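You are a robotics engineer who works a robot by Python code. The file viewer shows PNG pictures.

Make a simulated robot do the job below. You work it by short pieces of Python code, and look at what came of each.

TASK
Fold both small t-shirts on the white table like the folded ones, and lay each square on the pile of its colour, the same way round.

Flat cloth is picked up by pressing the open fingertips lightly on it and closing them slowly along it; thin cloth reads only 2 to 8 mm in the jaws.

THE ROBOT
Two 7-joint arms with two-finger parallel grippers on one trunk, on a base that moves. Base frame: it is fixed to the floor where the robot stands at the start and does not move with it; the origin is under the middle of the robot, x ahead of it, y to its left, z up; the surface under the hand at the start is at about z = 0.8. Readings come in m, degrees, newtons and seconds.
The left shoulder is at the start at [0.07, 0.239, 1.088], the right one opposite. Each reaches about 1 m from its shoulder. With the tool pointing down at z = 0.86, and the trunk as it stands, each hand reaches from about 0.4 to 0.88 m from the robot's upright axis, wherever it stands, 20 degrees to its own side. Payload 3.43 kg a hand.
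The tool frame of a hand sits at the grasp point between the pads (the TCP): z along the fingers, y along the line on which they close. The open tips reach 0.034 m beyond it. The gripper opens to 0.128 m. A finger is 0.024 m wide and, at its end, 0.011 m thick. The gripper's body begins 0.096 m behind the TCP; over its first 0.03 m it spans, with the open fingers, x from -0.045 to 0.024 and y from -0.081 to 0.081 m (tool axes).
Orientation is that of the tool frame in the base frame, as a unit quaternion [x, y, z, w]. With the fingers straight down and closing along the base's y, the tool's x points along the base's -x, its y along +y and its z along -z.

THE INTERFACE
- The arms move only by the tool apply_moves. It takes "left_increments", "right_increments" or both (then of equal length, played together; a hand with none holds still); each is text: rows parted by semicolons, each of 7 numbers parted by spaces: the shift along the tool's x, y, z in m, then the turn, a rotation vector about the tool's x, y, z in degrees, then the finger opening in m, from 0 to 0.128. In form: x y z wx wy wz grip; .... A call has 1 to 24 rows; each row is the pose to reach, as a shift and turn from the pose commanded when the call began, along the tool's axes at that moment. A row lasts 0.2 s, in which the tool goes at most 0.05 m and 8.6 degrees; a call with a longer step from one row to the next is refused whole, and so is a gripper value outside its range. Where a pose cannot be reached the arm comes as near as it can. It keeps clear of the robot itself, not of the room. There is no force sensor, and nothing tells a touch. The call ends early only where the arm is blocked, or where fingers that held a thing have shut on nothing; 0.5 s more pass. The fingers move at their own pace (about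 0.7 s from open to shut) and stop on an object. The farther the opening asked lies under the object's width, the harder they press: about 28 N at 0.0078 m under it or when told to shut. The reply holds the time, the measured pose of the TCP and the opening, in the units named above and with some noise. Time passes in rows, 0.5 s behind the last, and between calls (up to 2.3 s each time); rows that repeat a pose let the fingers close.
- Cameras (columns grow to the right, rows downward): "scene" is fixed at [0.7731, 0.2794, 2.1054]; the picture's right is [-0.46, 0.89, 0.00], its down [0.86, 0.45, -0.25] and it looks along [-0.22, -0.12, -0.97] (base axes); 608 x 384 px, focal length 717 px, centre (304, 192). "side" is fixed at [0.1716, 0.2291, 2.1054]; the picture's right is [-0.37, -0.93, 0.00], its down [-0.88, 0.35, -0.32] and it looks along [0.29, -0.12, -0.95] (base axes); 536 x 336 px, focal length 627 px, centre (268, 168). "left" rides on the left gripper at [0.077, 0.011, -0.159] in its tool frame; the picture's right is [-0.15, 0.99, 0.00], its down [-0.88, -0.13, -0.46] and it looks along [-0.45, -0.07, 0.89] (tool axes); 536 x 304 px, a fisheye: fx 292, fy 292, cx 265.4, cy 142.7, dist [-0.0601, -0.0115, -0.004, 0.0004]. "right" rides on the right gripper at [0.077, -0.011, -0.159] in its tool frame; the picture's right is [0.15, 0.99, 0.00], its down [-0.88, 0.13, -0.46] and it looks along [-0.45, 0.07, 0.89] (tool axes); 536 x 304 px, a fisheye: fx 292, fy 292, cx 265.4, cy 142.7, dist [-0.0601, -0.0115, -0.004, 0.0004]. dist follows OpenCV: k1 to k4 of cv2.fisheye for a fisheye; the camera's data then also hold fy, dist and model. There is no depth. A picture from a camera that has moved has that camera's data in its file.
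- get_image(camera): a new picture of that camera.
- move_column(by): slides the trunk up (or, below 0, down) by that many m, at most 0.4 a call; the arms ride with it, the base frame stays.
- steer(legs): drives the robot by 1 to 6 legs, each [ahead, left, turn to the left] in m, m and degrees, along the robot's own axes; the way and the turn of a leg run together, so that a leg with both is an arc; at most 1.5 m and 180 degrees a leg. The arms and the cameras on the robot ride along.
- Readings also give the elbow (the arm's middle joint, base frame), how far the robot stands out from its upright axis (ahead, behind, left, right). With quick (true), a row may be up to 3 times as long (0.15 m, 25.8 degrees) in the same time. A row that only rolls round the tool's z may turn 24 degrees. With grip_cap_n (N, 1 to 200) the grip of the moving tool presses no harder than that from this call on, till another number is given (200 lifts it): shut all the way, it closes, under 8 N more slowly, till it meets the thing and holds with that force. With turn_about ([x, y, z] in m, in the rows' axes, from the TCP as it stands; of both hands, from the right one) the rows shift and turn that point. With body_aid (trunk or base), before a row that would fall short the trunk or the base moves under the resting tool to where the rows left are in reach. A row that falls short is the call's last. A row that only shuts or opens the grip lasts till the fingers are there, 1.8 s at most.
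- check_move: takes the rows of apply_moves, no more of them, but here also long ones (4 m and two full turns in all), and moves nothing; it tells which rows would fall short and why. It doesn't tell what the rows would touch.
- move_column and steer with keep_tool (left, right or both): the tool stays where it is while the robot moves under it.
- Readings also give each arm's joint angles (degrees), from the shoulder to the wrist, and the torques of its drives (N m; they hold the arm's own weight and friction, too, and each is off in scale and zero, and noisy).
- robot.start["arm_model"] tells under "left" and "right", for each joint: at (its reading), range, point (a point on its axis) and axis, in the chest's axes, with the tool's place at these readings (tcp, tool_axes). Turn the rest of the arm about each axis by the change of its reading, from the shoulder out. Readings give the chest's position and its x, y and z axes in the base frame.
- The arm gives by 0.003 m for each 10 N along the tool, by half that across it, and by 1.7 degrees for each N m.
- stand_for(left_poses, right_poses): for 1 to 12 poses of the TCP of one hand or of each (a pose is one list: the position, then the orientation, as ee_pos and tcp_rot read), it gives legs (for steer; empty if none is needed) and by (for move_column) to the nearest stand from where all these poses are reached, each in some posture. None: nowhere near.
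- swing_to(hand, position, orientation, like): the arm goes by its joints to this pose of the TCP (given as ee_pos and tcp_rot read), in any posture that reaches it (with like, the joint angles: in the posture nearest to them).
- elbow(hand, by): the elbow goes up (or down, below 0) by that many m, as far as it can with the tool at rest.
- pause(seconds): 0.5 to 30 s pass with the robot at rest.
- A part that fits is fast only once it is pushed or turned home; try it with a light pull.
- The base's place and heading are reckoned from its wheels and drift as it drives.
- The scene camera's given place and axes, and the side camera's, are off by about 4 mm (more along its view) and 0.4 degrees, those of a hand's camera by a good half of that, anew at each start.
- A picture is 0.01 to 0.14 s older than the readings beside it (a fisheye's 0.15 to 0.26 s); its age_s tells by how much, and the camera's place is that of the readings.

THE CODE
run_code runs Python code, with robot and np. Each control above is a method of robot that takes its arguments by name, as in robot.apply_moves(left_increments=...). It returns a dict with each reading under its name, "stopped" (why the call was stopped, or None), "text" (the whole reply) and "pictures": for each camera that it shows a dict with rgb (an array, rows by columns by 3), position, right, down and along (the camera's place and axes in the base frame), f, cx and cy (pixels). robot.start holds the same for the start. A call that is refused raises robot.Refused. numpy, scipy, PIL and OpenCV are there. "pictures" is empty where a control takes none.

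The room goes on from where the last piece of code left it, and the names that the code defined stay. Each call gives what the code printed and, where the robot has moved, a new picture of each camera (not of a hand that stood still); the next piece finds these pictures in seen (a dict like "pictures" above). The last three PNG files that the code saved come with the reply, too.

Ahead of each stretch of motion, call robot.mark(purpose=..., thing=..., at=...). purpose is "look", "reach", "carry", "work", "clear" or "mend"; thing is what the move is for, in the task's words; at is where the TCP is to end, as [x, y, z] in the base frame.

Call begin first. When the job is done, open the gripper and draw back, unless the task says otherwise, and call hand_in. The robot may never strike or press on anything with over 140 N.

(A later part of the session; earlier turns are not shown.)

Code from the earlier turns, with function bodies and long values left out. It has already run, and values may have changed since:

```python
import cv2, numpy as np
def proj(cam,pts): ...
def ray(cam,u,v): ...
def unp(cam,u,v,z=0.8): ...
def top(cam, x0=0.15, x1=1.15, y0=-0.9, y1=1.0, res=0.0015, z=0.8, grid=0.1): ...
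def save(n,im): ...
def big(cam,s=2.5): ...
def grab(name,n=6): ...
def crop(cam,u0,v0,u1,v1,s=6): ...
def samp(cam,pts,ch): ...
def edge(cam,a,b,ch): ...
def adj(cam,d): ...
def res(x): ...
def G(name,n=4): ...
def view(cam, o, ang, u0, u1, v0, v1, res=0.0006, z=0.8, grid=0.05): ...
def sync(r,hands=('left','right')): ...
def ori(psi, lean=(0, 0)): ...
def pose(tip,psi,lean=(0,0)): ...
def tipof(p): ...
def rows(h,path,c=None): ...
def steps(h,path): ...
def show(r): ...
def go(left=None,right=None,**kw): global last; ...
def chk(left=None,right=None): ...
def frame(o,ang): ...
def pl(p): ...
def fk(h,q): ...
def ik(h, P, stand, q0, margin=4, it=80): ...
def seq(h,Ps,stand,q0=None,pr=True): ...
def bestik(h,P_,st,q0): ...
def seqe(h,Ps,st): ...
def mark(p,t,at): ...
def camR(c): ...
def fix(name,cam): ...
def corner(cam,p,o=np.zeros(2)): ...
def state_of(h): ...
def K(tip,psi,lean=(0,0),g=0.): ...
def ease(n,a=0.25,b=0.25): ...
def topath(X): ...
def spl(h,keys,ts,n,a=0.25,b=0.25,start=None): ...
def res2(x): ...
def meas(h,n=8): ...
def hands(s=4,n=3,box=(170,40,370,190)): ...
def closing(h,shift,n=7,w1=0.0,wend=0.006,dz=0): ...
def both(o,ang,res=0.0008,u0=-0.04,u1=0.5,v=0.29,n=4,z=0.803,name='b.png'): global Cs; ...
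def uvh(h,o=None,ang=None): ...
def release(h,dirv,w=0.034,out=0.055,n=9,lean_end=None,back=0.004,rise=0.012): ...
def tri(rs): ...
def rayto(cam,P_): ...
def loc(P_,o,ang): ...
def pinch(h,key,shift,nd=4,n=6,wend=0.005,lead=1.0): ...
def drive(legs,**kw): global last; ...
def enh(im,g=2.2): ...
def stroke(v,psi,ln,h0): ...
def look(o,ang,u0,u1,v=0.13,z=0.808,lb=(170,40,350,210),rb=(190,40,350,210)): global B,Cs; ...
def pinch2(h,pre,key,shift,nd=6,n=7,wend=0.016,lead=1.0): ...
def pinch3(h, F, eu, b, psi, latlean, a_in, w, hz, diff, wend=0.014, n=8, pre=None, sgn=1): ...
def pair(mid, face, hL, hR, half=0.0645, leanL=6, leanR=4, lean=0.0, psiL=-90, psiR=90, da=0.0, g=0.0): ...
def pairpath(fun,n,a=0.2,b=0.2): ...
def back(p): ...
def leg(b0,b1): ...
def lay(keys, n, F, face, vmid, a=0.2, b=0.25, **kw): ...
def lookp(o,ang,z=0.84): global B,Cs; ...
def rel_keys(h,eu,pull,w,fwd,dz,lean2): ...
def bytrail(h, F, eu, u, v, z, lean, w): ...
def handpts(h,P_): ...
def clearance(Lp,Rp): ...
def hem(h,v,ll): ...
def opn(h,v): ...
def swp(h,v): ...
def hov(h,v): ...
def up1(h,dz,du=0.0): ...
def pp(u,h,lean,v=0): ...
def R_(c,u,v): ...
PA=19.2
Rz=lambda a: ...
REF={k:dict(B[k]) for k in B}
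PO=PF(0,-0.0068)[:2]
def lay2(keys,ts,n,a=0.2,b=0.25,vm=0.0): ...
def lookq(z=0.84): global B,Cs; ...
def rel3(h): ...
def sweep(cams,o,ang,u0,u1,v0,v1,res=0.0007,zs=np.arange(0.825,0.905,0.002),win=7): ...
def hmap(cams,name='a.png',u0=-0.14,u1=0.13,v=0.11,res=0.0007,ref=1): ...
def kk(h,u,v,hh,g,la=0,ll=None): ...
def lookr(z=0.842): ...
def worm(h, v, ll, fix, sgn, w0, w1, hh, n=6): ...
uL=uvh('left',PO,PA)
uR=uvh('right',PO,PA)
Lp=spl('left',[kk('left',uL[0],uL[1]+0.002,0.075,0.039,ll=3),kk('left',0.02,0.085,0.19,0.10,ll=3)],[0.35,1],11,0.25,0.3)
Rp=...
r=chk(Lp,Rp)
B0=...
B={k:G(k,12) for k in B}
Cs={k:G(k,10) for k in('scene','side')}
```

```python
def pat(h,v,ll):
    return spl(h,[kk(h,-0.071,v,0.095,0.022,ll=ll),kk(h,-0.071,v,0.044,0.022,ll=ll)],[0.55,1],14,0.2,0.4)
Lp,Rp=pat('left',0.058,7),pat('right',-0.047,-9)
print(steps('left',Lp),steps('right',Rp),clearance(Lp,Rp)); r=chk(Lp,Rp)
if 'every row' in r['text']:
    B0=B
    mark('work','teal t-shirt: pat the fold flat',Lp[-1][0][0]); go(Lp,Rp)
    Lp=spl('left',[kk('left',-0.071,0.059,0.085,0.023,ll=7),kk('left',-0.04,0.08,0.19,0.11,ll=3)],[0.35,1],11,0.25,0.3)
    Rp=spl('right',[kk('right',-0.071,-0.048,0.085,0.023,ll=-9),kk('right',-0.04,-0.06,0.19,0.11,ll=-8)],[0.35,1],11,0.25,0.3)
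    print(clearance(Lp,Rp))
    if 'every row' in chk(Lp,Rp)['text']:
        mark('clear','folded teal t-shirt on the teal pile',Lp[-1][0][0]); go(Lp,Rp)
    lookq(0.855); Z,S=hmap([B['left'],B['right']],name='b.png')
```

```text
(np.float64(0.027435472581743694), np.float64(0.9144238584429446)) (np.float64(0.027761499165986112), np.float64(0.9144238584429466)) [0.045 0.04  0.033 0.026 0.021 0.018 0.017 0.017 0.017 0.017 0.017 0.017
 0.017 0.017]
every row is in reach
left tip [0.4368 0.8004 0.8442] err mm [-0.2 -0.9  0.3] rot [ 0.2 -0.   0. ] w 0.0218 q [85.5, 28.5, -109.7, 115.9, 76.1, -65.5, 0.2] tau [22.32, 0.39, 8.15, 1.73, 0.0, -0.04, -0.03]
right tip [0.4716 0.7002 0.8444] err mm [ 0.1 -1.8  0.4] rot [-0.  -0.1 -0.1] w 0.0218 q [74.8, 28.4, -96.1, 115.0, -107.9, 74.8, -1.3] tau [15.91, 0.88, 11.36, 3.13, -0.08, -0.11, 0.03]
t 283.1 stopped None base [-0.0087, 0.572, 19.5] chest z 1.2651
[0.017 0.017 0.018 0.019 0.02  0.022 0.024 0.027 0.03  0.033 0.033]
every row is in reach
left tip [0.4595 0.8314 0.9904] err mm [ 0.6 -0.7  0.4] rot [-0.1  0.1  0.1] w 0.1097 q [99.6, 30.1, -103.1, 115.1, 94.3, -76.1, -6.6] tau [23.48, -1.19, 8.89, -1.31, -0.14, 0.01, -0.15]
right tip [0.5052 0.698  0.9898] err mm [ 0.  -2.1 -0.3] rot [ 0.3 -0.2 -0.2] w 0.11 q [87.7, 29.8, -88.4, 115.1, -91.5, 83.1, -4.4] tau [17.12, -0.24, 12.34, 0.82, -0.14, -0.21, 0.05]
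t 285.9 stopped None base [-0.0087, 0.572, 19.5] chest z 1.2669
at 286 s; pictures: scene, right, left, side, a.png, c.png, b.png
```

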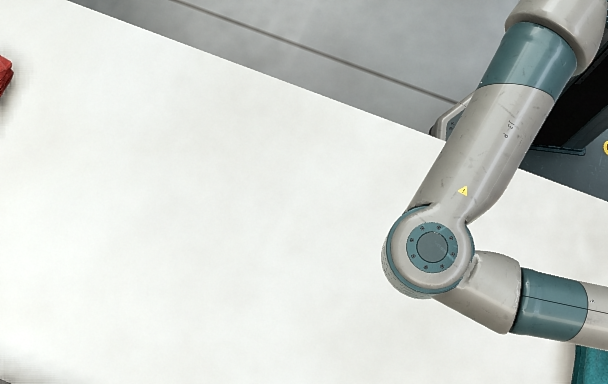

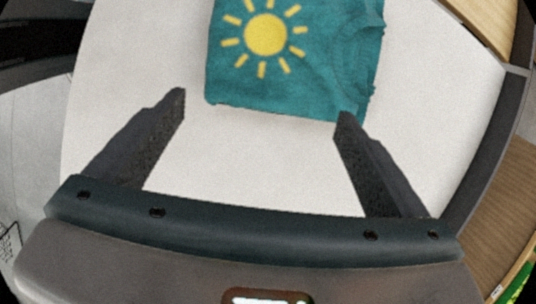

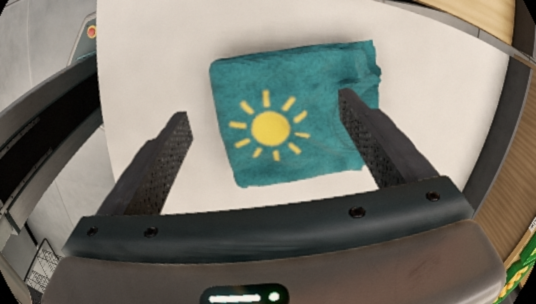

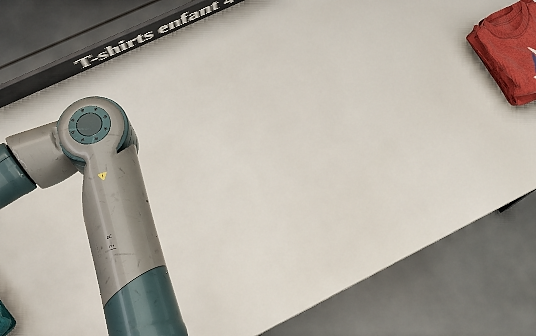

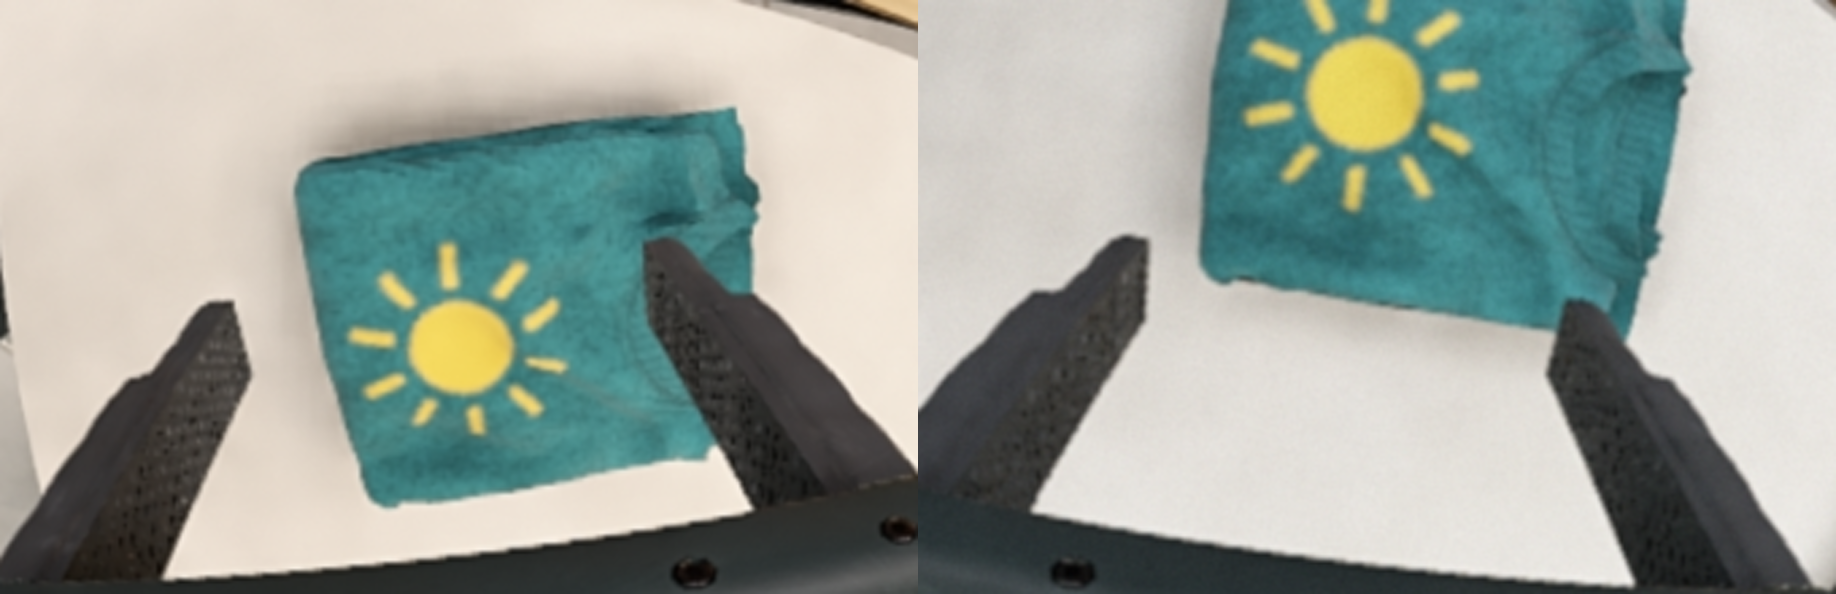

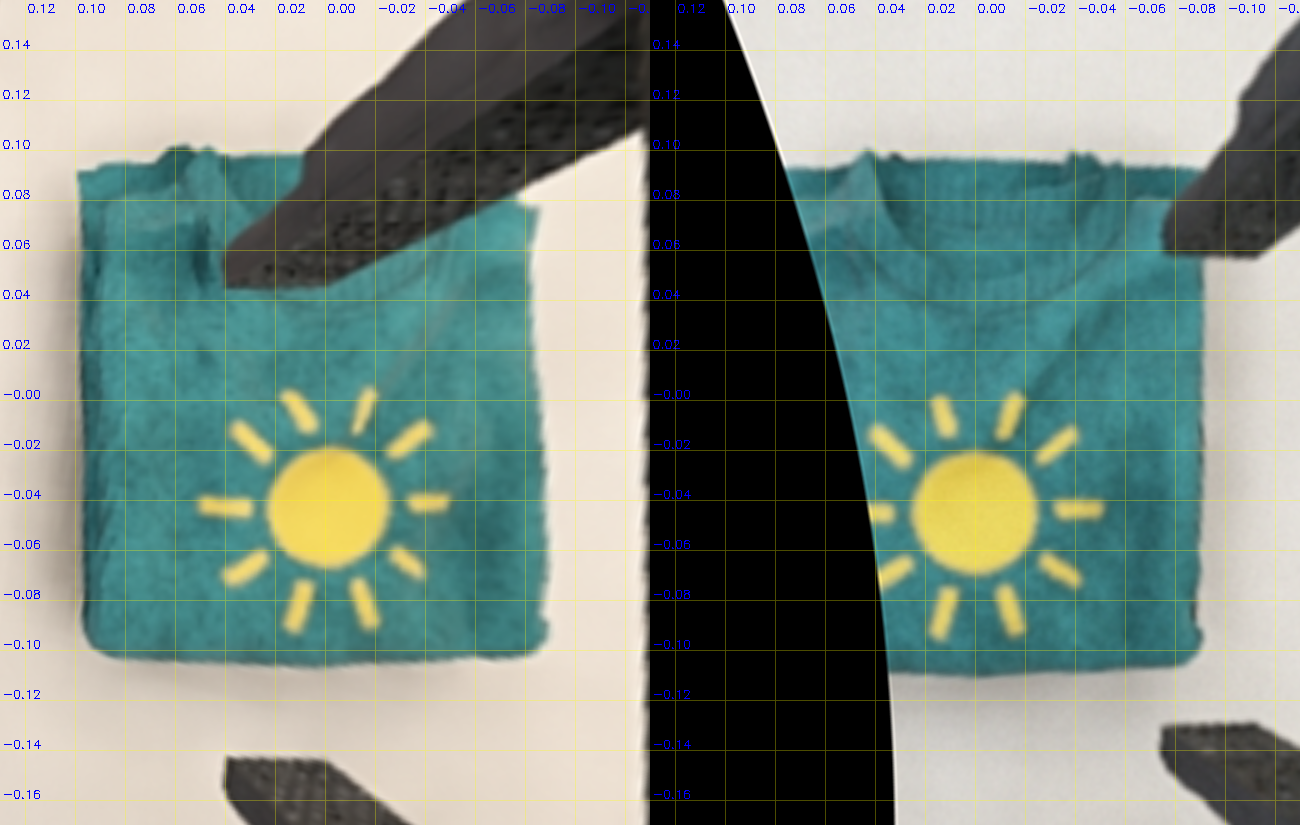

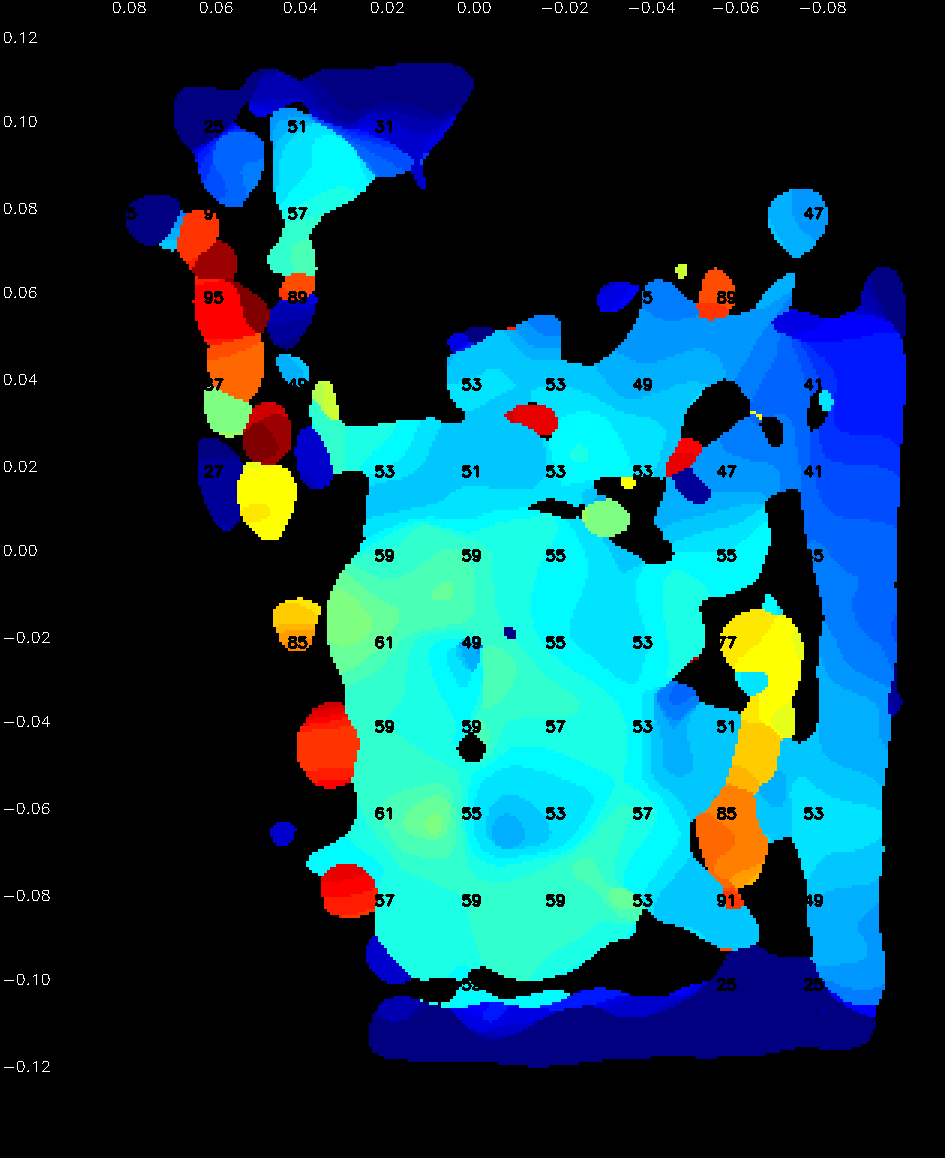

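```python
Lp=spl('left',[kk('left',-0.125,0.10,0.26,0.128,ll=0)],[1],7,0.3,0.4)
Rp=spl('right',[kk('right',-0.125,-0.10,0.26,0.128,ll=0)],[1],7,0.3,0.4)
print(steps('left',Lp),steps('right',Rp),clearance(Lp,Rp))
if 'every row' in chk(Lp,Rp)['text']:
    mark('clear','folded teal t-shirt on the teal pile',Lp[-1][0][0]); go(Lp,Rp)
B={k:G(k,8) for k in('left','right')}; Cs={k:G(k,8) for k in('scene','side')}
save('a.png',np.hstack([view(c,PO,PA,-0.15,0.15,-0.13,0.13,0.0005,z=z,grid=0.02) for c,z in((B['left'],0.853),(B['right'],0.853),(REF['left'],0.828))]))
save('b.png',np.hstack([crop(Cs['side'],446,0,536,120,6),crop(Cs['scene'],0,20,90,140,6)]))
```

```text
(np.float64(0.021389293916371416), np.float64(0.5747747955155735)) (np.float64(0.022202173338493513), np.float64(1.5327327880415282)) [0.035 0.038 0.042 0.046 0.05  0.053 0.054]
every row is in reach
left tip [0.3728 0.8219 1.0607] err mm [ 0.6 -1.1  0.7] rot [ 0.  -0.2  0.1] w 0.128 q [108.1, 32.5, -99.4, 129.6, 101.8, -80.9, 4.8] tau [20.3, -2.16, 8.12, -2.13, 0.04, -0.09, -0.08]
right tip [0.4385 0.6321 1.0596] err mm [ 0.6 -2.2 -0.4] rot [ 0.2  0.  -0.2] w 0.128 q [96.3, 30.9, -85.6, 128.9, -81.2, 92.4, 8.9] tau [15.72, -0.58, 11.04, -1.08, 0.07, -0.03, -0.02]
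t 287.9 stopped None base [-0.0087, 0.572, 19.5] chest z 1.2668
at 288 s; pictures: scene, right, left, side, a.png, b.png
```

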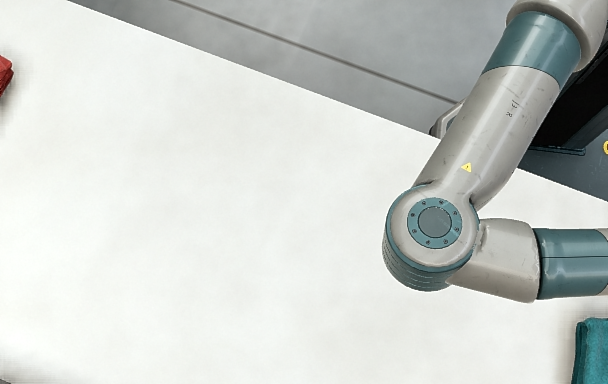

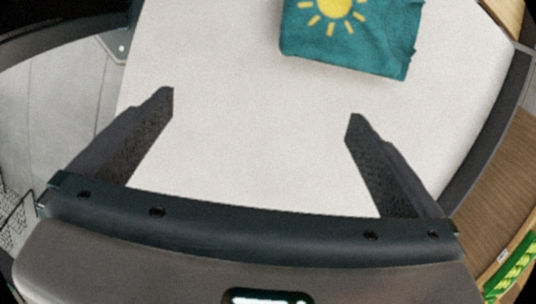

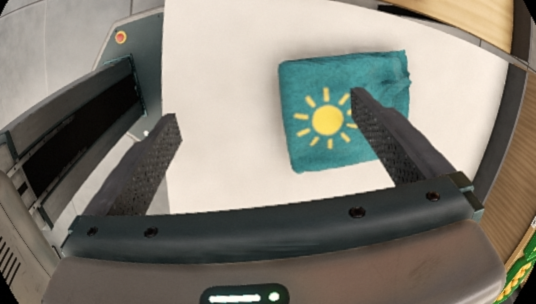

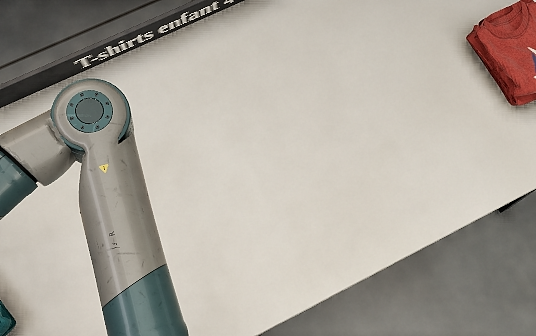

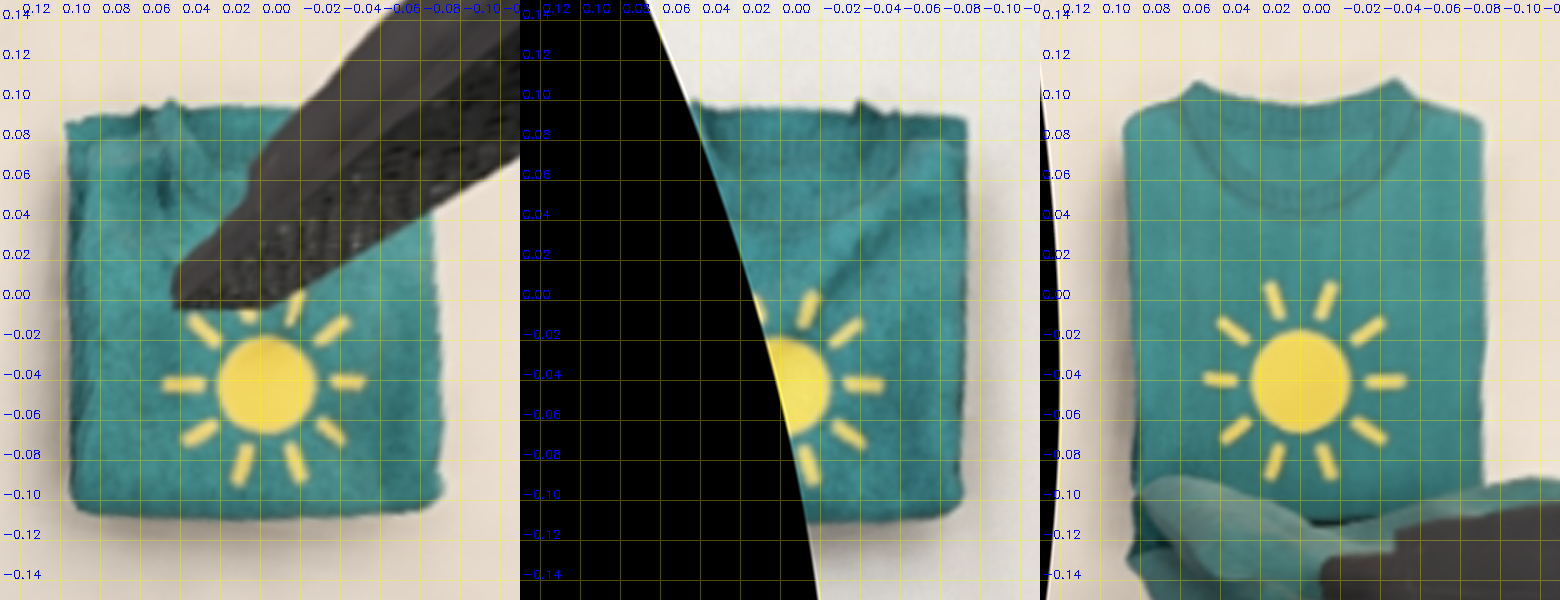

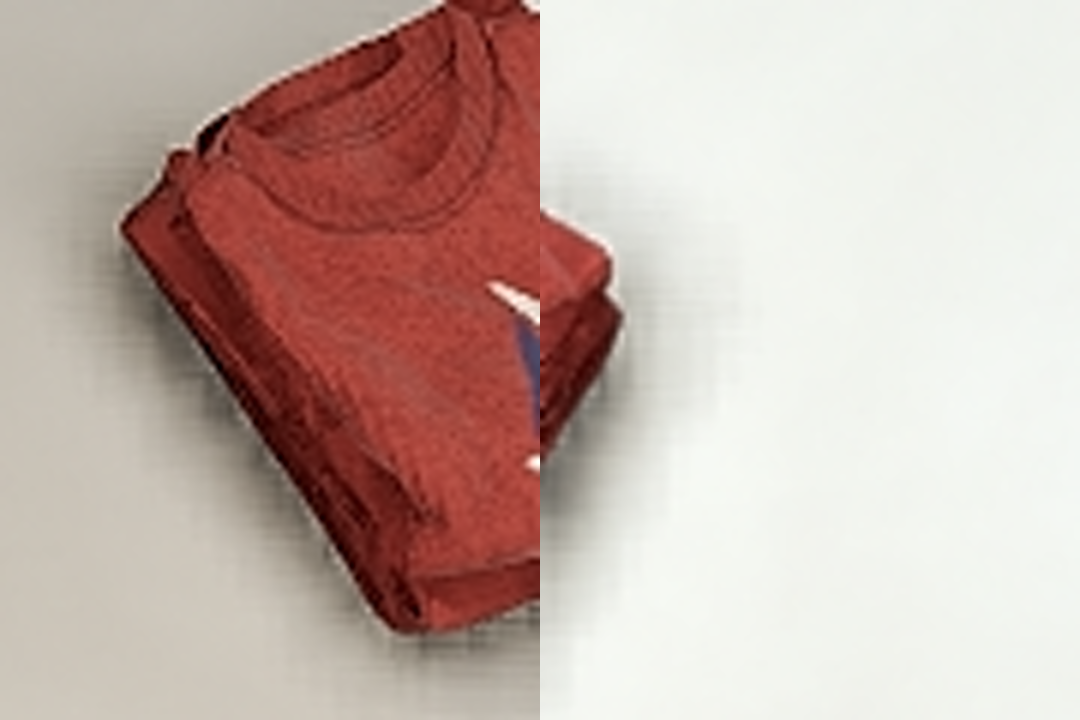

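Request:
hand_in()

```text
Handed in.
```

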